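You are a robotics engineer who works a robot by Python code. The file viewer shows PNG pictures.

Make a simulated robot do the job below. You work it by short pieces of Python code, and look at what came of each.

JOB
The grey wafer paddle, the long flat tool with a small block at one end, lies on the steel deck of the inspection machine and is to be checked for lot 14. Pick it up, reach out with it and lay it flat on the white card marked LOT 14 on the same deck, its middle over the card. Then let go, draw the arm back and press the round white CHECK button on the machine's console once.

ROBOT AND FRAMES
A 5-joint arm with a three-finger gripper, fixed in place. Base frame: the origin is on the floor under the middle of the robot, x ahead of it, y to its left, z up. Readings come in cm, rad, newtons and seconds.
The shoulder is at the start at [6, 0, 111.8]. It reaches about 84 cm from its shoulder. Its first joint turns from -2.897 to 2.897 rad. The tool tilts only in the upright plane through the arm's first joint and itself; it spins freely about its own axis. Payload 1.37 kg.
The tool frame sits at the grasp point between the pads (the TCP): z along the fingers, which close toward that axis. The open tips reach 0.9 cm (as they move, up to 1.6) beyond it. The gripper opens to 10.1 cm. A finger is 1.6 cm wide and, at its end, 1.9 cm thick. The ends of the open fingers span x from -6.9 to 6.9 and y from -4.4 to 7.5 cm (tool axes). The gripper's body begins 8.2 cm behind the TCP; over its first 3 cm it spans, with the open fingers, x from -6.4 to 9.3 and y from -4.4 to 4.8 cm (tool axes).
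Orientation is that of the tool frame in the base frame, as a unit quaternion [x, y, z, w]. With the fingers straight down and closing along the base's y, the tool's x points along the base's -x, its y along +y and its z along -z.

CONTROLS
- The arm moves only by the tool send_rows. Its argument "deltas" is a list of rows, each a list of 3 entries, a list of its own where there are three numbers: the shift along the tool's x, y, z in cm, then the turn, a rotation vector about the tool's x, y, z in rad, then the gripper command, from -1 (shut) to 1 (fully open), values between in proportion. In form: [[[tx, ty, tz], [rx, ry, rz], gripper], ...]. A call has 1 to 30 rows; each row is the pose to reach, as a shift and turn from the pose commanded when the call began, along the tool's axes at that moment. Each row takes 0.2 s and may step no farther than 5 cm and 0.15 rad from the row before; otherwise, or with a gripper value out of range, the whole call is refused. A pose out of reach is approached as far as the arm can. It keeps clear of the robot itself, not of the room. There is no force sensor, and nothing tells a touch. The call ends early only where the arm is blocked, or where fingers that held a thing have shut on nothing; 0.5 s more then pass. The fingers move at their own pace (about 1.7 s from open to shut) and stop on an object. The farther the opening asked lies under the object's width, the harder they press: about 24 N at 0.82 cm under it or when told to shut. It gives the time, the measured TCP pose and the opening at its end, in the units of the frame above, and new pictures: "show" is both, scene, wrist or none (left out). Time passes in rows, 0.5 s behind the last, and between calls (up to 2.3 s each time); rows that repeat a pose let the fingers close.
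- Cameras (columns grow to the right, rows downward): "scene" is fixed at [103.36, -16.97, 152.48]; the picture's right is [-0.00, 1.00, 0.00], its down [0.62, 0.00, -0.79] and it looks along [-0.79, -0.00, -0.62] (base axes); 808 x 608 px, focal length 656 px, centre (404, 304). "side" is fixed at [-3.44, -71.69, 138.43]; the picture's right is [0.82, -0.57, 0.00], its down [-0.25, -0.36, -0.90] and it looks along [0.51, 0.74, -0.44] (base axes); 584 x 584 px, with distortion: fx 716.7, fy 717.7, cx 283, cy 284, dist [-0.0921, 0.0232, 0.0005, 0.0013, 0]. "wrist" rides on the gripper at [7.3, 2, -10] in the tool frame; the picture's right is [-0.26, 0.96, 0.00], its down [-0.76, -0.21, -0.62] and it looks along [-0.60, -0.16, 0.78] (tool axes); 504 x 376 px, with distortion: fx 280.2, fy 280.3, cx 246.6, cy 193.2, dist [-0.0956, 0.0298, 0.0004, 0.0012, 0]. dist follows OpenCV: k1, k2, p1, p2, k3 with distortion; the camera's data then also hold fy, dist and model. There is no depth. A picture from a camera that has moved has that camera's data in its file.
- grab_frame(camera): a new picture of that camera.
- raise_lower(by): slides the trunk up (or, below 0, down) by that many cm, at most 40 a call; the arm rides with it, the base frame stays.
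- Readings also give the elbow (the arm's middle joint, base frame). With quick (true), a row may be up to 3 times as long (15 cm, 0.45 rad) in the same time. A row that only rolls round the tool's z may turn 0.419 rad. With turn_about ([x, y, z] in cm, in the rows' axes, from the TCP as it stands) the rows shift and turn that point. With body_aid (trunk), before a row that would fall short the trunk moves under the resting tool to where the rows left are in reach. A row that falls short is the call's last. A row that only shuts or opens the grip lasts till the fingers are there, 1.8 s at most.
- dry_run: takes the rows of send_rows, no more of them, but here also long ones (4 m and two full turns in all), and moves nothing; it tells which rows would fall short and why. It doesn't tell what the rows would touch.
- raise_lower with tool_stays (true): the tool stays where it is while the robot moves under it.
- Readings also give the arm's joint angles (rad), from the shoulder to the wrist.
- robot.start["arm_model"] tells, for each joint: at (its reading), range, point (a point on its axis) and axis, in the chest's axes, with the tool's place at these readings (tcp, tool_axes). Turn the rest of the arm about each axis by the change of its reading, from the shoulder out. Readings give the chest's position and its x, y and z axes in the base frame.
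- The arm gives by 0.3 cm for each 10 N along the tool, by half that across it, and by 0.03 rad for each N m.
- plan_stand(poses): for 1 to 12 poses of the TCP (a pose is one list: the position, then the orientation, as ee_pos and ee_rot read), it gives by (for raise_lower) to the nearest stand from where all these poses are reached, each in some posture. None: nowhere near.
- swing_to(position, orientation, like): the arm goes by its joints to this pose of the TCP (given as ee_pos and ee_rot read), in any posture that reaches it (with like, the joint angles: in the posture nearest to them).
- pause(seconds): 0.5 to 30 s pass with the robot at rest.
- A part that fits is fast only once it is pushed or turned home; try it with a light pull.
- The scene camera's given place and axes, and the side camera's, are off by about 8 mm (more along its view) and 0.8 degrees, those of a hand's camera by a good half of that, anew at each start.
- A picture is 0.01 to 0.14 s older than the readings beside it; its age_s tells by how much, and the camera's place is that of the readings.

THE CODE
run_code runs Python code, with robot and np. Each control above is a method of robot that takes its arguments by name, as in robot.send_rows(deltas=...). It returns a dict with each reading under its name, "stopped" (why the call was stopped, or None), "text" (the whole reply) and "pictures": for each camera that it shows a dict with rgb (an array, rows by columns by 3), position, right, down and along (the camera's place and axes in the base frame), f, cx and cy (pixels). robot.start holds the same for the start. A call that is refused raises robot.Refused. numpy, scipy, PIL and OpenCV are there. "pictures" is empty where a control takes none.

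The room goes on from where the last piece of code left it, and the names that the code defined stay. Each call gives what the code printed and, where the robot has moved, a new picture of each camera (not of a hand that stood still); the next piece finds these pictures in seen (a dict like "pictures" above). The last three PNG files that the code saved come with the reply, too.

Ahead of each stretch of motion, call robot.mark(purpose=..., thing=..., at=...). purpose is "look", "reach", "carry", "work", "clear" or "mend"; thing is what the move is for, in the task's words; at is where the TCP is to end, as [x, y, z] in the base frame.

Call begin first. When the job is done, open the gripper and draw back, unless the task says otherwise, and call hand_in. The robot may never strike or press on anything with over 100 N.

Request:
begin()

```text
The code runs in /workdir/runs/start0.
t: 0.0
ee_pos: [39.21, -18.79, 123.39]
ee_rot: [0.0, 1.0, 0.0, 0.0]
grip_width: 9.83
joint angles: [0.517, 0.253, 0.0, 1.328, 0.0, 1.56, -0.517]
elbow: [16.2, -5.95, 143.62]
trunk travel left (down, up): [-51.7, 7.3]
chest position: [-0.11, -0.02, 111.76]
chest axes: [[1.0, -0.0002, 0.0003], [0.0002, 1.0, -0.0002], [-0.0003, 0.0002, 1.0]]
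at 0 s; pictures: scene, wrist, side
```

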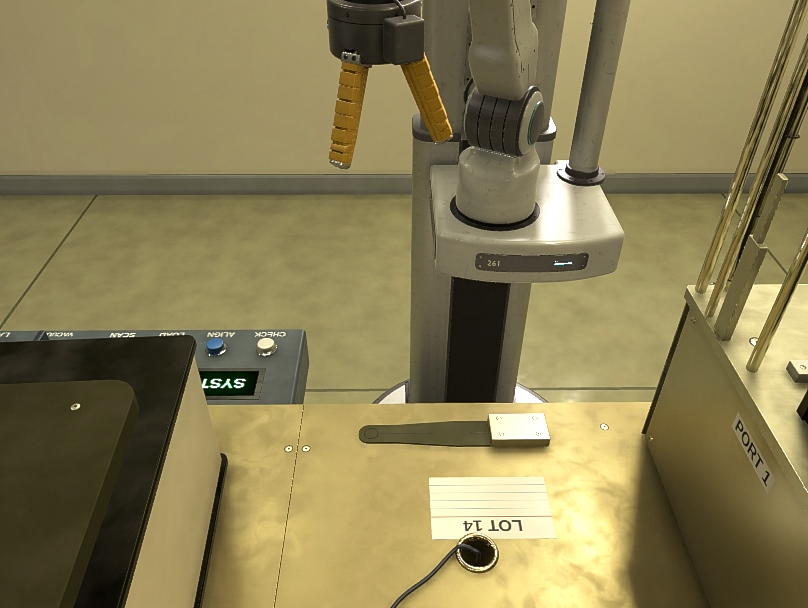

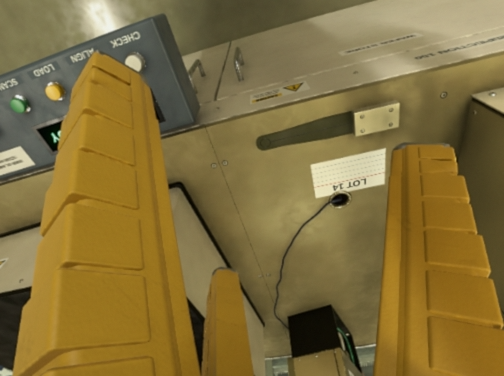

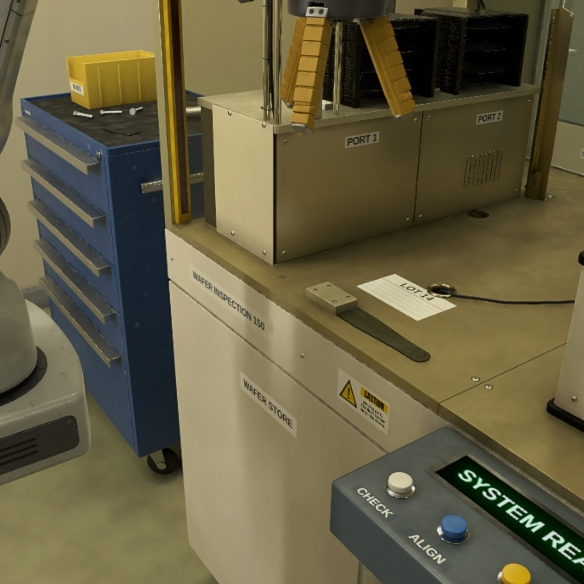

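```python
import pprint
s=robot.start
for k,v in s.items():
    if k!='pictures': print(k, ':', v)
for c,p in s['pictures'].items():
    print(c,{k:(v if k!='rgb' else v.shape) for k,v in p.items()})
from PIL import Image
import os
for c,p in s['pictures'].items():
    Image.fromarray(p['rgb']).save(f'start_{c}.jpg',quality=98)
def crop(p,box,sc,name):
    im=Image.fromarray(p['rgb']).crop(box)
    im=im.resize((im.width*sc,im.height*sc),Image.BICUBIC); im.save(name)
P=s['pictures']
crop(P['scene'],(340,390,580,590),5,'a.png')
crop(P['side'],(290,255,480,380),6,'b.png')
crop(P['wrist'],(240,85,420,220),6,'c.png')
print(os.listdir('.'))
```

```text
stopped : None
text : t: 0.0
ee_pos: [39.21, -18.79, 123.39]
ee_rot: [0.0, 1.0, 0.0, 0.0]
grip_width: 9.83
joint angles: [0.517, 0.253, 0.0, 1.328, 0.0, 1.56, -0.517]
elbow: [16.2, -5.95, 143.62]
trunk travel left (down, up): [-51.7, 7.3]
chest position: [-0.11, -0.02, 111.76]
chest axes: [[1.0, -0.0002, 0.0003], [0.0002, 1.0, -0.0002], [-0.0003, 0.0002, 1.0]]
t : 0.0
ee_pos : [39.21, -18.79, 123.39]
ee_rot : [0.0, 1.0, 0.0, 0.0]
grip_width : 9.83
joint angles : [0.517, 0.253, 0.0, 1.328, 0.0, 1.56, -0.517]
elbow : [16.2, -5.95, 143.62]
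trunk travel left (down, up) : [-51.7, 7.3]
chest position : [-0.11, -0.02, 111.76]
chest axes : [[1.0, -0.0002, 0.0003], [0.0002, 1.0, -0.0002], [-0.0003, 0.0002, 1.0]]
arm_model : {'at': [0.51609, 0.25237, 0.0, 1.32854, 0.0, 1.56067, -0.51592], 'range': [[-2.86234, 2.86234], [-1.46608, 2.05949], [0.0, 0.0], [0.03491, 2.56563], [0.0, 0.0], [-2.00713, 2.00713], [-3.00197, 3.00197]], 'point': [[6.03, -0.02, -15.63], [6.04, -0.03, 0.01], [8.24, -1.28, 9.82], [16.33, -5.87, 31.83], [23.69, -10.05, 35.24], [39.26, -18.88, 35.06], [39.26, -18.88, 28.06]], 'axis': [[-0.0003, 0.0002, -1.0], [0.4935, 0.8697, 0.0001], [0.0, 0.0, 0.0], [0.4935, 0.8697, 0.0001], [0.0, 0.0, 0.0], [0.4935, 0.8697, 0.0001], [-0.0003, 0.0002, -1.0]], 'slides': [False, False, False, False, False, False, False], 'tcp': [39.25, -18.88, 11.57], 'tool_axes': [[-1.0, 0.0001, 0.0003], [0.0001, 1.0, 0.0002], [-0.0003, 0.0002, -1.0]]}
scene {'position': array([103.36, -16.97, 152.48]), 'right': array([-6.e-04,  1.e+00,  0.e+00]), 'down': array([ 6.187e-01,  3.000e-04, -7.857e-01]), 'along': array([-7.857e-01, -4.000e-04, -6.187e-01]), 'f': 656.1, 'cx': 404.0, 'cy': 304.0, 'age_s': 0.044, 'rgb': (608, 808, 3)}
wrist {'position': array([ 31.83, -16.9 , 133.38]), 'right': array([0.2652, 0.9642, 0.    ]), 'down': array([ 0.7562, -0.208 ,  0.6203]), 'along': array([ 0.5981, -0.1644, -0.7844]), 'f': 280.2, 'cx': 246.6, 'cy': 193.2, 'fy': 280.3, 'dist': array([-0.0956,  0.0298,  0.0004,  0.0012,  0.    ]), 'model': 'radial', 'age_s': 0.047, 'rgb': (376, 504, 3)}
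side {'position': array([ -3.44, -71.69, 138.43]), 'right': array([ 0.8249, -0.5652,  0.    ]), 'down': array([-0.2474, -0.3611, -0.8991]), 'along': array([ 0.5082,  0.7417, -0.4377]), 'f': 716.7, 'cx': 283.0, 'cy': 284.0, 'fy': 717.7, 'dist': array([-0.0921,  0.0232,  0.0005,  0.0013,  0.    ]), 'model': 'radial', 'age_s': 0.026, 'rgb': (584, 584, 3)}
['now.json', '.link', 'start_wrist.jpg', '.new', 'a.png', '.mark', 'c.png', '.shown', 'printed.txt', 'pics', 'start_side.jpg', 'start_scene.jpg', 'b.png']
at 0 s; pictures: a.png, b.png, c.png
```

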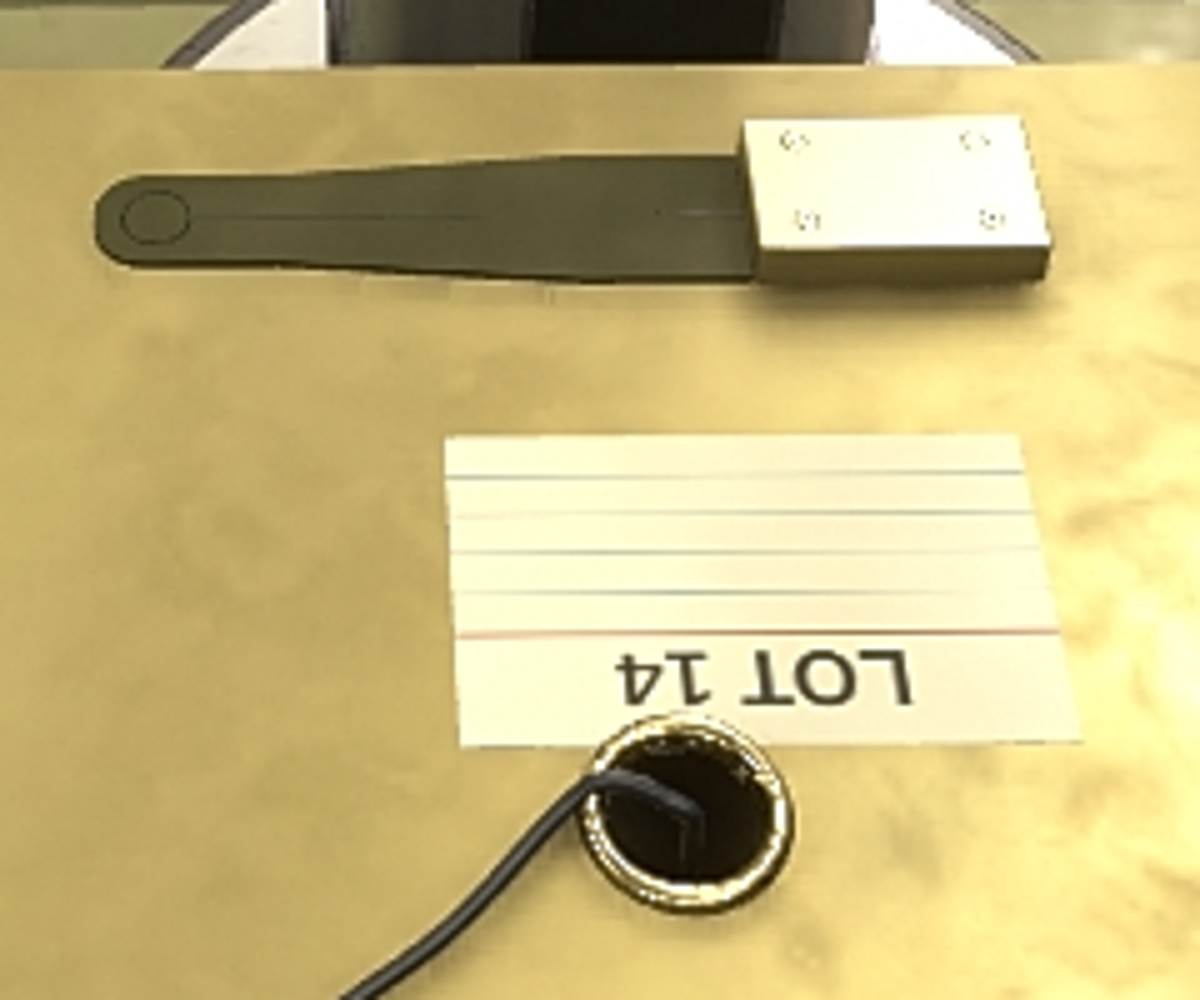

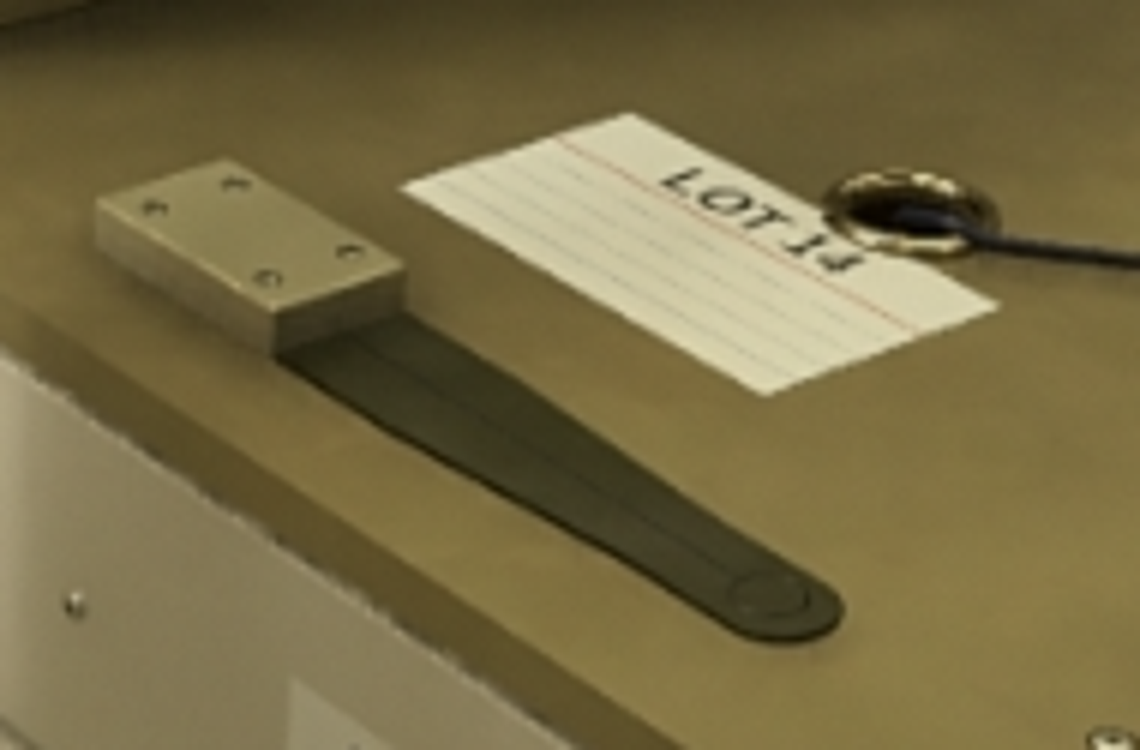

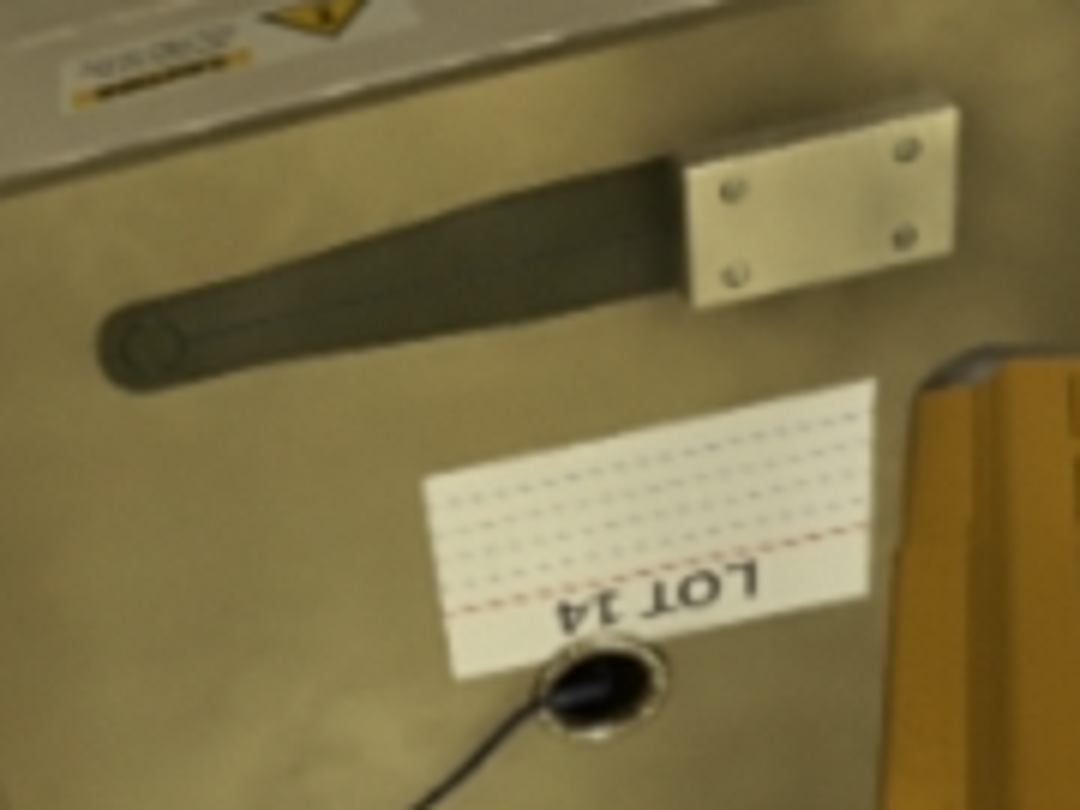

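```python
crop(P['scene'],(180,315,340,465),7,'a.png')
crop(P['side'],(325,360,545,584),5,'b.png')
crop(P['wrist'],(90,0,250,180),6,'c.png')
```

```text
at 0 s; pictures: a.png, b.png, c.png
```

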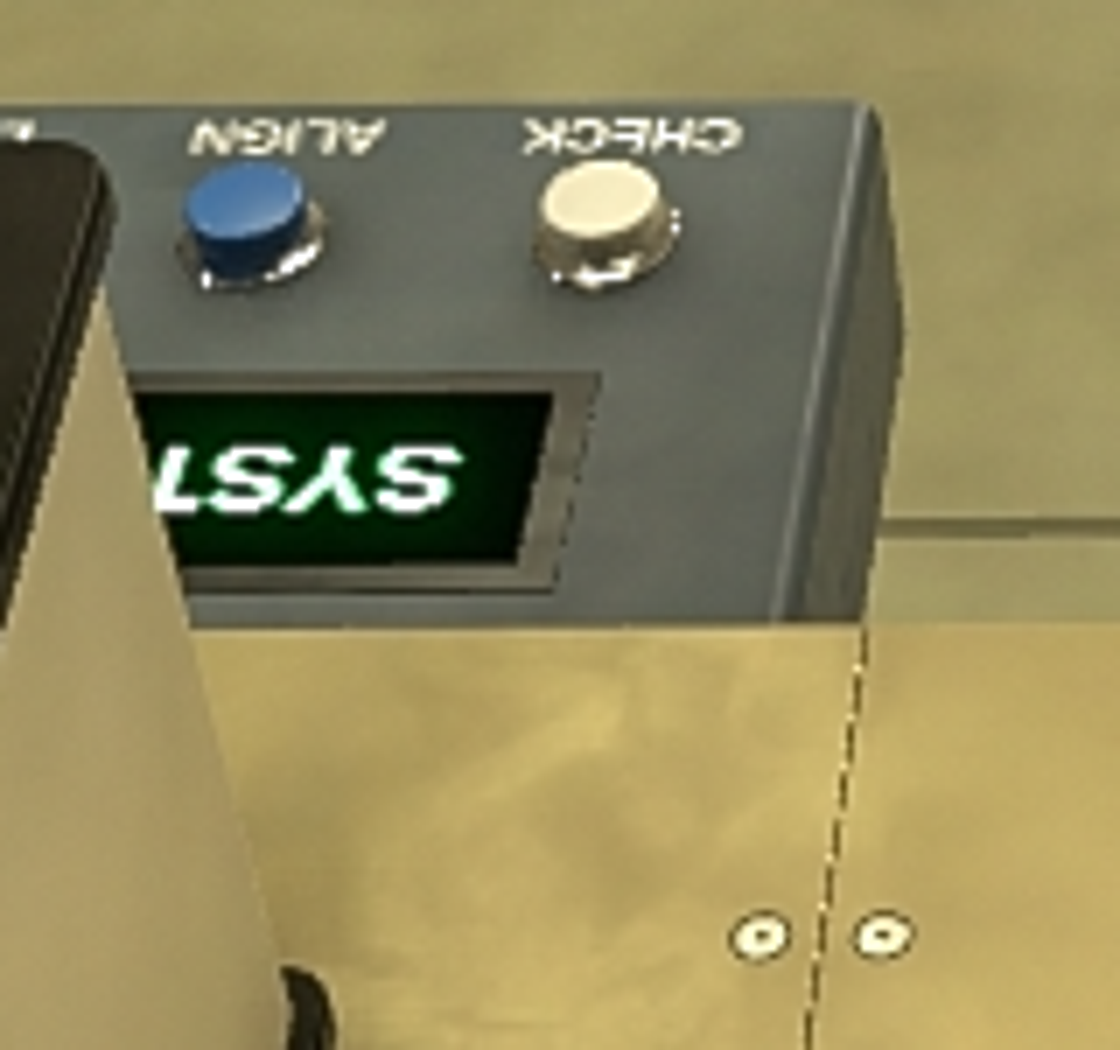

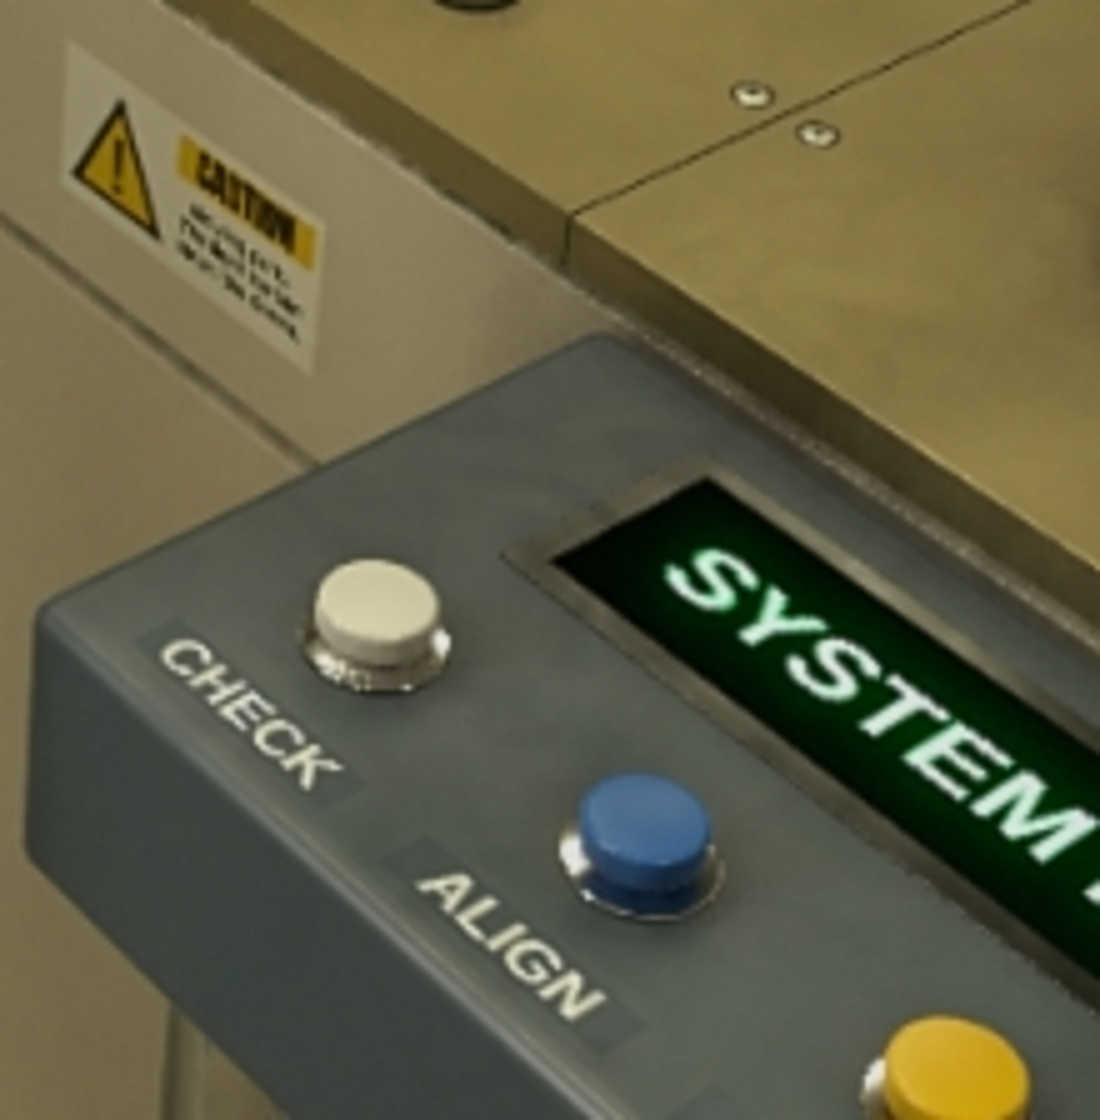

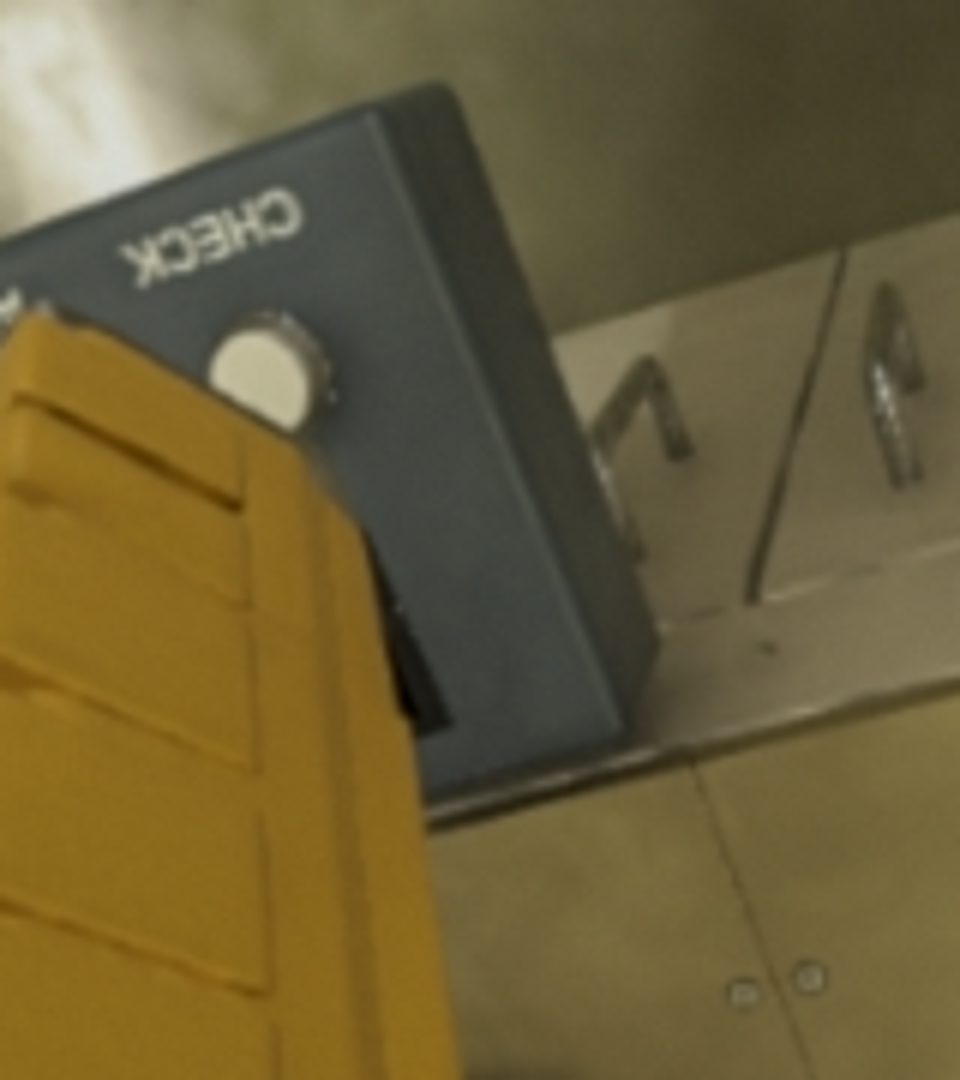

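```python
crop(P['scene'],(300,0,480,180),6,'a2.png')
crop(P['side'],(260,0,440,150),6,'b2.png')
crop(P['wrist'],(0,0,504,376),2,'c2.png')
```

```text
at 0 s; pictures: a2.png, b2.png, c2.png
```

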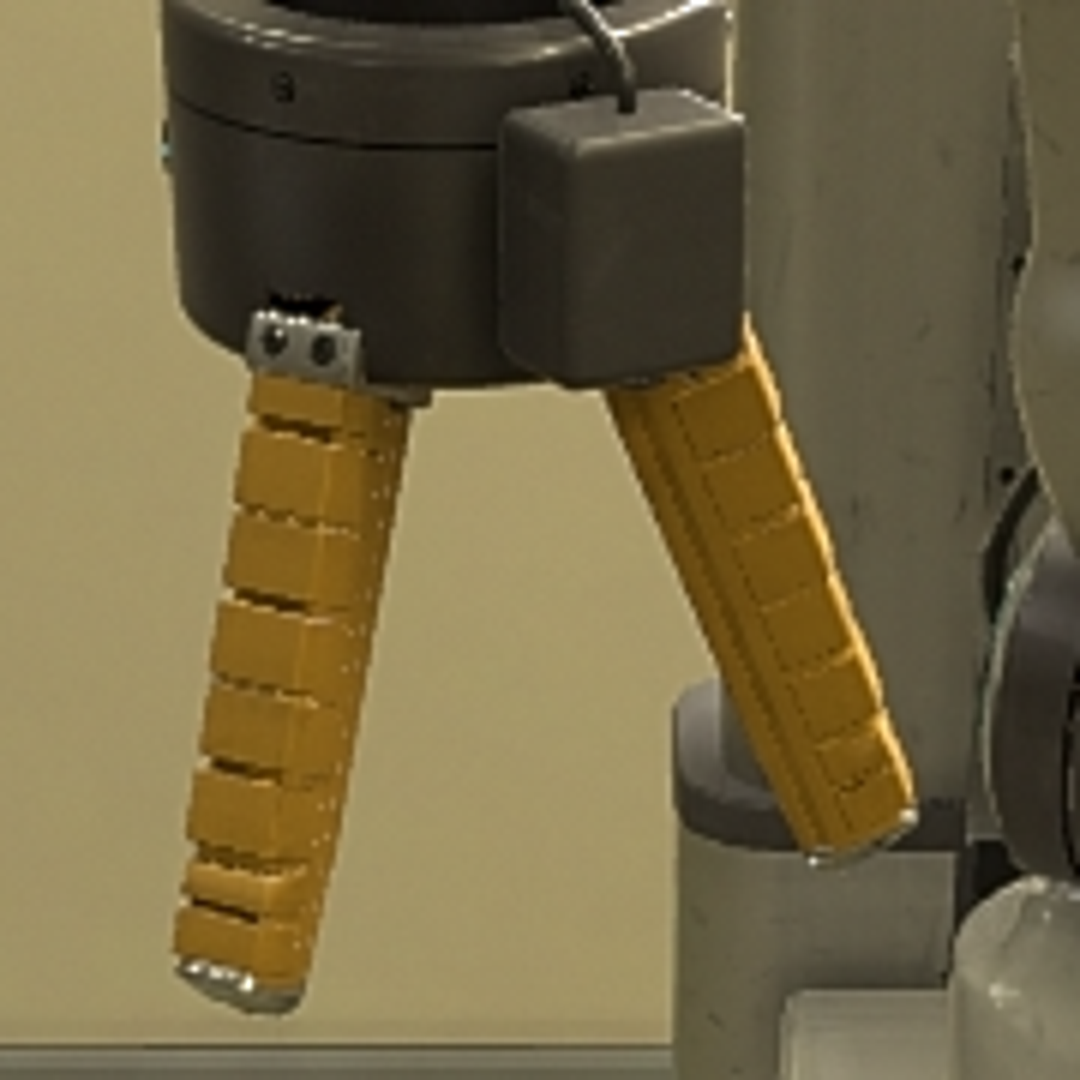

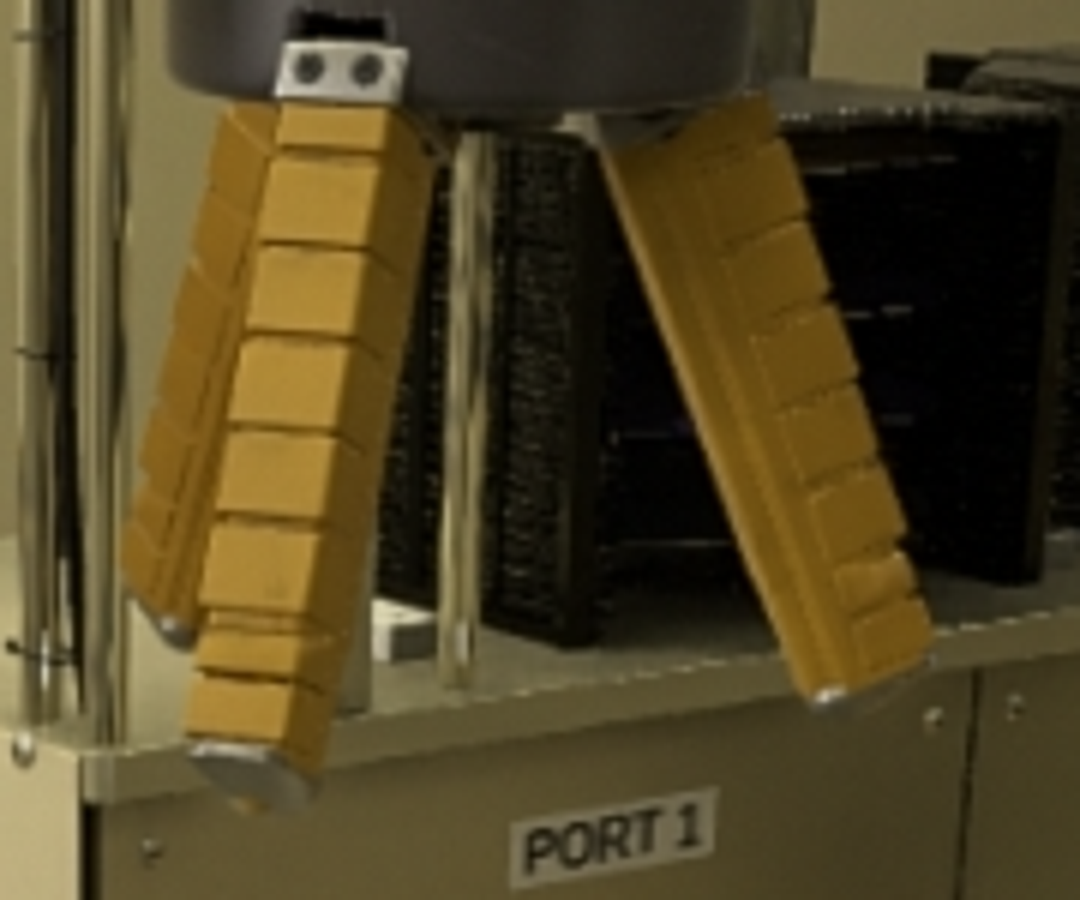

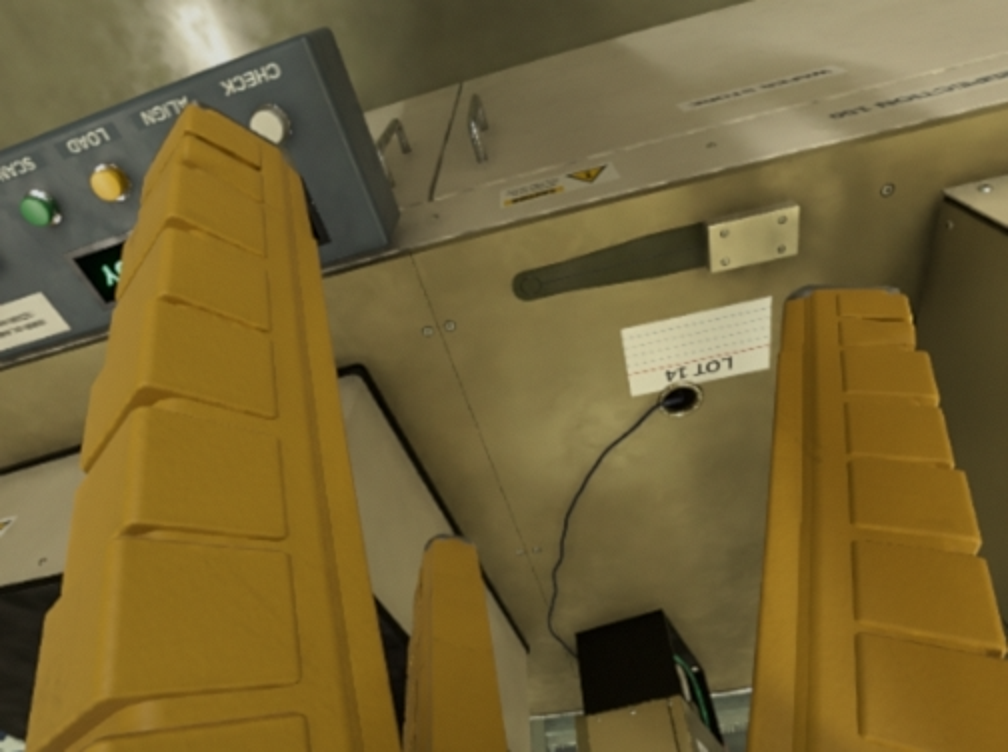

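```python
import cv2
from scipy.spatial.transform import Rotation as Rot
from scipy.optimize import least_squares
def camR(p): 
    R=np.array([p['right'],p['down'],p['along']]).T
    u,_,vt=np.linalg.svd(R); return u@vt
def proj(p,X,R=None,C=None):
    R=camR(p) if R is None else R; C=np.array(p['position']) if C is None else C
    q=(np.atleast_2d(X)-C)@R
    x=q[:,0]/q[:,2]; y=q[:,1]/q[:,2]
    if 'dist' in p:
        k1,k2,p1,p2,k3=p['dist']; r2=x*x+y*y; d=1+k1*r2+k2*r2**2+k3*r2**3
        x,y=x*d+2*p1*x*y+p2*(r2+2*x*x), y*d+p1*(r2+2*y*y)+2*p2*x*y
    return np.stack([p['f']*x+p['cx'],p.get('fy',p['f'])*y+p['cy']],1)
def ray(p,uv,R=None):
    R=camR(p) if R is None else R
    K=np.array([[p['f'],0,p['cx']],[0,p.get('fy',p['f']),p['cy']],[0,0,1]])
    n=cv2.undistortPointsIter(np.array([[uv]],float),K,np.array(p.get('dist',np.zeros(5)),float),None,None,(3,100,1e-10))[0,0]
    d=R@np.array([n[0],n[1],1]); return d/np.linalg.norm(d)
def tri(l):
    A=np.zeros((3,3));b=np.zeros(3)
    for C,d in l:
        M=np.eye(3)-np.outer(d,d);A+=M;b+=M@C
    X=np.linalg.solve(A,b)
    return X,[np.linalg.norm(np.cross(X-C,d)) for C,d in l]
def cv(o,sc): return lambda u,v:(o[0]+u/sc,o[1]+v/sc)
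a=cv((340,390),5);b=cv((290,255),6);c=cv((240,85),6)
a1=cv((180,315),7);b1=cv((325,360),5);c1=cv((90,0),6)
obs={
'card_nr':dict(scene=a(445,437),side=b(766,397),wrist=c(423,480)),
'card_nl':dict(scene=a(1018,435),side=b(399,188),wrist=c(876,377)),
'card_fr':dict(scene=a(461,746),side=b(1001,305),wrist=c(456,681)),
'card_fl':dict(scene=a(1082,742),side=b(632,112),wrist=c(868,594)),
's_nr':dict(scene=a(795,139),side=b(267,279),wrist=c(733,189)),
's_nl':dict(scene=a(974,138),side=b(154,208),wrist=c(907,149)),
's_fr':dict(scene=a(807,219),side=b(349,251),wrist=c(736,274)),
's_fl':dict(scene=a(991,218),side=b(235,184),wrist=c(905,236)),
'b_nr':dict(scene=a(744,120),side=b(275,314),wrist=c(686,170)),
'b_nl':dict(scene=a(1022,117),side=b(96,201),wrist=c(958,107)),
'b_fr':dict(scene=a(760,247),side=b(405,267),wrist=c(694,307)),
'b_fl':dict(scene=a(1051,245),side=b(226,159),wrist=c(952,253)),
'ring':dict(scene=a(156,216),side=b(770,594),wrist=c(153,346)),
'scr1':dict(scene=a1(884,935),side=b1(752,95),wrist=c1(810,976)),
'scr2':dict(scene=a1(760,936),side=b1(818,134),wrist=c1(743,995)),
'seam':dict(scene=a1(865,625),side=b1(572,215),wrist=c1(692,762)),
'check':dict(scene=a1(601,199),side=b1(377,600),wrist=c1(260,381)),
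'align':dict(scene=a1(244,200),side=b1(646,819)),
'disp_n':dict(scene=a1(553,393),side=b1(552,561)),
'disp_f':dict(scene=a1(516,563),side=b1(708,477),wrist=c1(455,724)),
'scr3':dict(scene=(604.5,427),side=(282.5,276.5),wrist=(443.5,95)),
'load':dict(side=b1(957,1068),wrist=(53,91.5)),
}
X0={}
for k,o in obs.items():
    X,r=tri([(P[cn]['position'],ray(P[cn],uv)) for cn,uv in o.items()])
    X0[k]=X; print(k,X.round(2),np.round(r,2))
```

```text
card_nr [ 58.66 -13.63  93.06] [0.62 0.75 0.83]
card_nl [58.51 -1.09 93.11] [0.59 0.69 0.84]
card_fr [ 66.18 -13.56  93.12] [0.6  0.77 0.83]
card_fl [66.05 -1.11 93.19] [0.55 0.71 0.84]
s_nr [51.21 -5.25 94.5 ] [0.62 0.71 0.84]
s_nl [51.18 -1.06 94.56] [0.62 0.7  0.85]
s_fr [53.59 -5.23 94.5 ] [0.64 0.71 0.82]
s_fl [53.55 -1.03 94.52] [0.62 0.7  0.85]
b_nr [50.52 -6.35 94.34] [0.63 0.69 0.85]
b_nl [50.43  0.19 94.45] [0.6  0.7  0.86]
b_fr [54.32 -6.33 94.38] [0.67 0.71 0.85]
b_fl [54.3   0.21 94.49] [0.62 0.75 0.88]
ring [ 52.57 -20.08  93.23] [0.75 0.71 0.77]
scr1 [ 54.63 -27.48  92.89] [0.71 0.76 0.73]
scr2 [ 54.69 -29.48  92.92] [0.73 0.81 0.74]
seam [ 47.71 -28.53  92.82] [0.81 0.72 0.71]
check [ 36.   -35.12  92.34] [0.86 0.74 0.67]
align [ 35.46 -42.46  92.43] [0.68 0.68]
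disp_n [ 39.84 -35.82  91.42] [0.63 0.63]
disp_f [ 45.28 -35.05  91.35] [1.15 0.85 1.12]
scr3 [51.36  7.27 93.22] [0.58 0.73 0.84]
load [ 36.12 -48.55  91.97] [0.41 0.41]
at 0 s; pictures: none, as the robot has not moved
```

```python
a2=cv((300,0),6);b2=cv((260,0),6)
views={'scene':('scene',P['scene']),'side':('side',P['side']),'wrist':('wrist',P['wrist'])}
del obs['disp_f']['wrist']
def pose(r): return np.array(r['ee_pos']),Rot.from_quat(r['ee_rot']).as_matrix()
T0=pose(s)
# tool features: (view, toolpose, feature, finger angle deg, side sign, uv)
tobs=[('scene',T0,'mscrew',210,+1,a2(275,341)),('scene',T0,'mscrew',210,-1,a2(323,349)),
      ('side',T0,'mscrew',330,+1,b2(309,67)),('side',T0,'mscrew',330,-1,b2(367,69)),
      ('scene',T0,'tipo',210,+1,a2(174,953)),('scene',T0,'tipo',210,-1,a2(256,975)),
      ('side',T0,'tipo',330,+1,b2(185,737)),('side',T0,'tipo',330,-1,b2(283,745))]
tf0={'mscrew':[4.8,0.45,-8.5],'tipo':[7.5,0.8,0]}
deck=['card_nr','card_nl','card_fr','card_fl','scr1','scr2','scr3','seam']
def tpt(T,f,ang,sg):
    an=np.radians(ang); er=np.array([np.cos(an),np.sin(an),0]); et=np.array([-np.sin(an),np.cos(an),0])
    return T[0]+T[1]@(f[0]*er+sg*f[1]*et+np.array([0,0,f[2]]))
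def corr(p,d):
    R=camR(p); return R@Rot.from_rotvec(d[3:]).as_matrix(), np.array(p['position'])+R@d[:3]
def BA(verbose=True):
    global D,XW,TF,zdeck,COV
    keys=list(obs); tk=list(tf0)
    for k in keys:
        if k not in X0: X0[k]=tri([(views[v][1]['position'],ray(views[v][1],uv)) for v,uv in obs[k].items()])[0]
    x0=np.concatenate([np.zeros(18),[93],np.concatenate([X0[k] for k in keys]),np.concatenate([tf0[k] for k in tk])])
    def un(x):
        D=dict(scene=x[:6],side=x[6:12],wrist=x[12:18])
        XW={k:x[19+3*i:22+3*i] for i,k in enumerate(keys)}; n=19+3*len(keys)
        TF={k:x[n+3*i:n+3+3*i] for i,k in enumerate(tk)}
        return D,x[18],XW,TF
    def res(x,lab=None):
        D,z,XW,TF=un(x); r=[]
        for cn,d in D.items():
            k=0.6 if cn=='wrist' else 1
            r+=list(d[:3]/(k*np.array([.5,.5,.8])))+list(d[3:]/(k*np.radians(.55)))
        RC={v:corr(p,D[cn]) for v,(cn,p) in views.items()}
        for k,o in obs.items():
            for v,uv in o.items():
                e=proj(views[v][1],XW[k],*RC[v])[0]-uv; r+=list(e/0.4)
                if lab is not None: lab.append((k,v,e))
        for v,T,f,ang,sg,uv in tobs:
            e=proj(views[v][1],tpt(T,TF[f],ang,sg),*RC[v])[0]-uv; r+=list(e/1.0)
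            if lab is not None: lab.append((f+str(ang),v,e))
        for k in deck: r.append((XW[k][2]-z)/0.06)
        return np.array(r)
    so=least_squares(res,x0,loss='soft_l1',f_scale=2,x_scale='jac')
    D,zdeck,XW,TF=un(so.x); COV=np.linalg.inv(so.jac.T@so.jac); sd=un(np.sqrt(np.diag(COV)))
    lab=[];res(so.x,lab)
    if verbose:
        print('cost',so.cost,'deck',zdeck,sd[1])
        for cn,d in D.items(): print(cn,d[:3].round(2),np.degrees(d[3:]).round(2))
        for k in keys: print(k,XW[k].round(2),sd[2][k].round(2))
        print({k:v.round(2) for k,v in TF.items()})
        print([(k,v,e.round(1)) for k,v,e in lab if np.linalg.norm(e)>0.8])
BA()
```

```text
cost 14.42090800100145 deck 93.04276758585547 0.44614526850824304
scene [ 0.03  0.42 -0.28] [0.14 0.66 0.29]
side [ 0.31 -0.23  0.33] [ 0.12  0.32 -0.36]
wrist [-0.26  0.1   0.09] [ 0.46 -0.1  -0.2 ]
card_nr [ 59.04 -13.52  93.05] [0.26 0.16 0.45]
card_nl [59.03 -0.9  93.01] [0.29 0.22 0.45]
card_fr [ 66.58 -13.48  93.09] [0.3  0.17 0.45]
card_fl [66.59 -0.96 93.07] [0.32 0.23 0.45]
s_nr [51.68 -5.04 94.43] [0.24 0.19 0.44]
s_nl [51.68 -0.82 94.44] [0.25 0.22 0.44]
s_fr [54.07 -5.04 94.42] [0.25 0.19 0.44]
s_fl [54.06 -0.81 94.4 ] [0.26 0.22 0.44]
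b_nr [50.97 -6.15 94.28] [0.24 0.19 0.44]
b_nl [50.94  0.45 94.32] [0.25 0.23 0.44]
b_fr [54.78 -6.16 94.3 ] [0.25 0.19 0.44]
b_fl [54.82  0.44 94.36] [0.27 0.23 0.44]
ring [ 52.89 -19.97  93.3 ] [0.23 0.14 0.44]
scr1 [ 54.87 -27.37  93.03] [0.23 0.15 0.44]
scr2 [ 54.89 -29.37  93.05] [0.23 0.16 0.44]
seam [ 47.95 -28.39  93.01] [0.21 0.15 0.44]
check [ 36.23 -34.87  92.63] [0.19 0.18 0.45]
align [ 36.21 -41.82  92.63] [0.2  0.22 0.45]
disp_n [ 40.67 -35.21  91.65] [0.2  0.18 0.45]
disp_f [ 45.12 -35.19  91.66] [0.2  0.18 0.45]
scr3 [51.93  7.59 93.03] [0.27 0.28 0.45]
load [ 36.2  -48.72  92.67] [0.21 0.27 0.45]
{'mscrew': array([ 4.61,  0.43, -9.84]), 'tipo': array([ 7.8 ,  0.77, -1.01])}
[]
at 0 s; pictures: none, as the robot has not moved
```

```python
def cray(v,uv):
    cn,p=views[v]; R,C=corr(p,D[cn]); return C,ray(p,uv,R)
def onz(v,uv,z):
    C,d=cray(v,uv); return C+d*(z-C[2])/d[2]
def cproj(v,X):
    cn,p=views[v]; return proj(p,X,*corr(p,D[cn]))
print('tip',onz('scene',a(95,220),93.25))
print('port corner',onz('side',(274,264),93),onz('scene',(644,438),93))
print('port top',tri([cray('side',(274,127)),cray('scene',(688,287))]))
print('housing foot',onz('scene',(226,457),93.5),onz('side',(548,408),93.5))
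print('housing top',tri([cray('side',(581,255)),cray('scene',(194,339))]))
print('grommet',onz('scene',a(686,812),93.2),onz('scene',a(680,712),93.2))
print('blk bottom', tri([cray('scene',a(1046,280)),cray('scene',a(1046,280))]) if 0 else onz('scene',a(1046,280),93.04), onz('side',b(274,356),93.04),onz('side',b(97,243),93.04))
cmd_p=np.array(s['ee_pos']); cmd_R=Rot.from_quat(s['ee_rot']); cmd_g=1.0
def gw(w): return 2*w/10.1-1
def rows_from(pts,gs,Rs=None):
    out=[]
    for i,(p,g) in enumerate(zip(pts,gs)):
        t=cmd_R.inv().apply(np.array(p)-cmd_p)
        r=np.zeros(3) if Rs is None else (cmd_R.inv()*Rs[i]).as_rotvec()
        out.append([[float(x) for x in t],[float(x) for x in r],float(np.clip(g,-1,1))])
    return out
def bez(ctrl,n):
    from math import comb
    ctrl=np.array(ctrl,float); m=len(ctrl)-1
    u=np.linspace(0,1,500)[:,None]
    B=sum(comb(m,i)*u**i*(1-u)**(m-i)*ctrl[i] for i in range(m+1))
    L=np.r_[0,np.cumsum(np.linalg.norm(np.diff(B,axis=0),axis=1))]
    t=np.arange(1,n+1)/n; e=(1-np.cos(np.pi*t))/2
    return np.stack([np.interp(e*L[-1],L,B[:,k]) for k in range(3)],1)
def go(pts,gs,Rs=None,**kw):
    global cmd_p,cmd_R,cmd_g
    r=robot.send_rows(deltas=rows_from(pts,gs,Rs),**kw)
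    cmd_p=np.array(pts[-1],float); cmd_g=gs[-1]
    if Rs is not None: cmd_R=Rs[-1]
    print(r['text']); return r
pre=np.array([52.87,-2.3,99.5])
pts=bez([cmd_p,[50,-5.5,116],pre+[0,0,9],pre],14)
print(np.linalg.norm(np.diff(np.vstack([cmd_p,pts]),axis=0),axis=1).round(1))
gs=np.linspace(0.95,gw(8.4),14)
print(robot.dry_run(deltas=rows_from(pts,gs))['text'])
print(robot.dry_run(deltas=rows_from([pre,[52.87,-2.3,94.6],[62.8,0.8,99],[62.8,0.8,94.6],[50,-10,105],[36.2,-34.9,100],[36.2,-34.9,93]],[0]*7))['text'])
```

```text
tip [ 52.95682801 -21.40340522  93.25      ]
port corner [53.47948622 12.22530751 93.        ] [53.64016571 11.78644575 93.        ]
port top (array([ 52.92582088,  11.41787706, 114.48349945]), [np.float64(0.10755031547061818), np.float64(0.10755031547060885)])
housing foot [ 56.3721899  -36.12247075  93.5       ] [ 56.46288863 -36.24559902  93.5       ]
housing top (array([ 56.78903515, -36.16467905, 111.35471797]), [np.float64(0.0294184111338463), np.float64(0.029418411133858915)])
grommet [68.1247762  -9.12352489 93.2       ] [65.91287516 -9.02479263 93.2       ]
blk bottom [54.75571036  0.50356605 93.04      ] [51.17444146 -6.02216567 93.04      ] [51.19021538  0.69167638 93.04      ]
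[0.4 1.3 2.  2.7 3.2 3.6 3.8 3.8 3.6 3.2 2.7 2.  1.3 0.4]
every row is in reach
every row is in reach
at 0 s; pictures: scene, wrist, side
```

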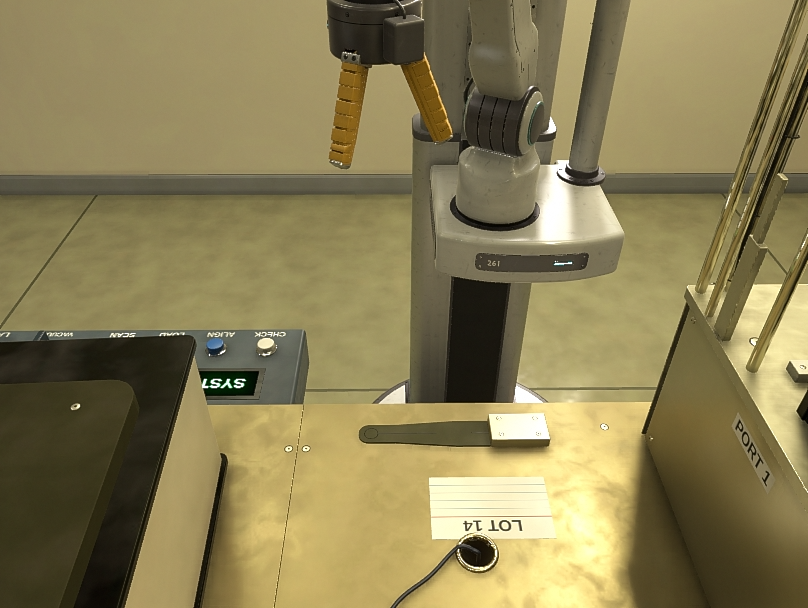

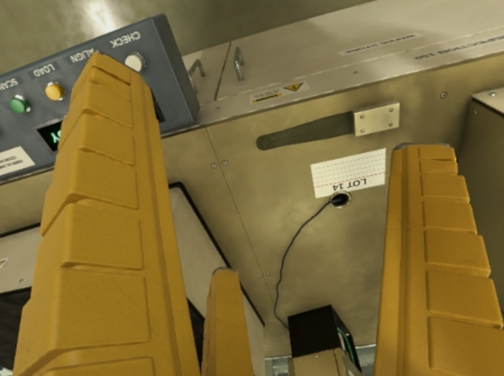

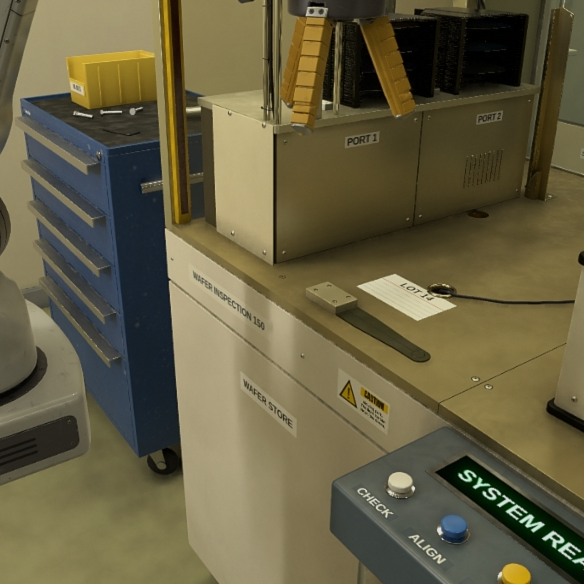

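```python
robot.mark(purpose='reach',thing='grey wafer paddle',at=[52.87,-2.3,94.8])
r1=go(pts,gs)
```

```text
t: 3.1
ee_pos: [52.94, -2.34, 99.45]
ee_rot: [0.001, 1.0, 0.0, 0.001]
grip_width: 8.33
joint angles: [0.052, 0.674, 0.0, 1.545, 0.0, 0.922, -0.051]
elbow: [30.0, -1.36, 135.83]
joints allow a turn about the tool's z of: [2.967, -2.967]
trunk travel left (down, up): [-51.7, 7.3]
chest position: [-0.03, 0.06, 111.79]
chest axes: [[1.0, 0.0, -0.0003], [0.0, 1.0, -0.0006], [0.0003, 0.0006, 1.0]]
at 3 s; pictures: scene, wrist, side
```

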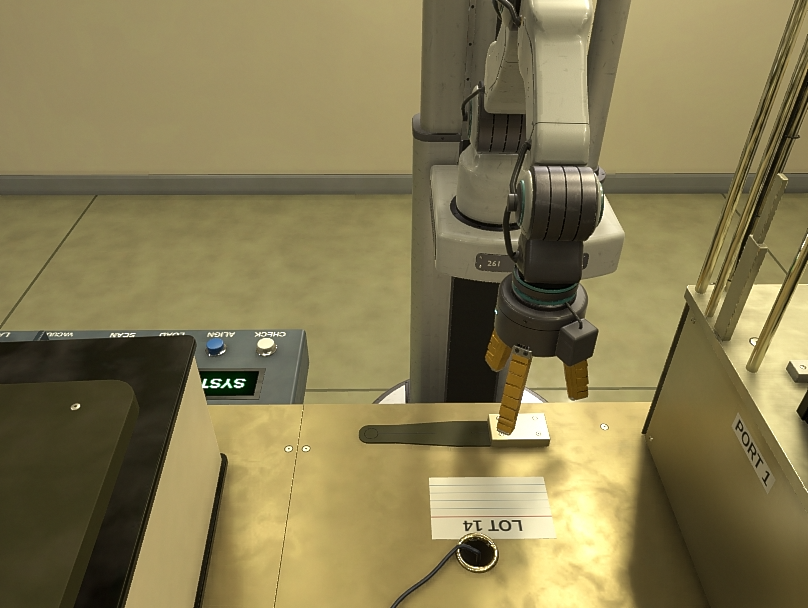

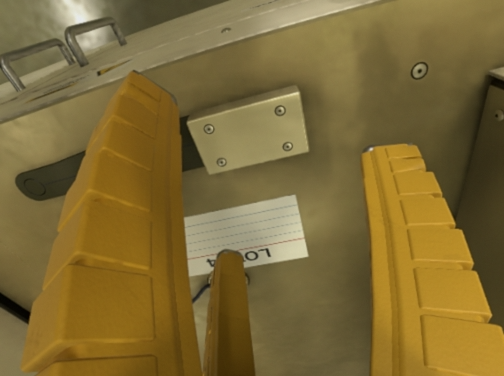

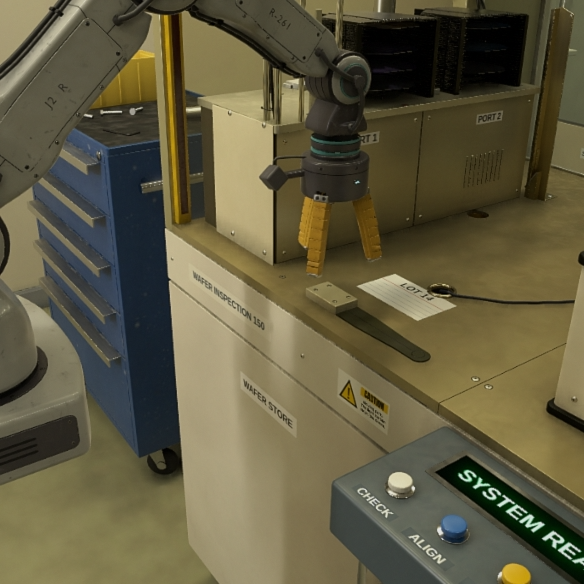

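```python
P1=dict(seen); T1=pose(r1)
crop(P1['wrist'],(170,50,450,290),5,'a.png')
crop(P1['scene'],(470,320,620,460),8,'b.png')
crop(P1['side'],(280,175,410,325),8,'c.png')
```

```text
at 3 s; pictures: a.png, b.png, c.png
```

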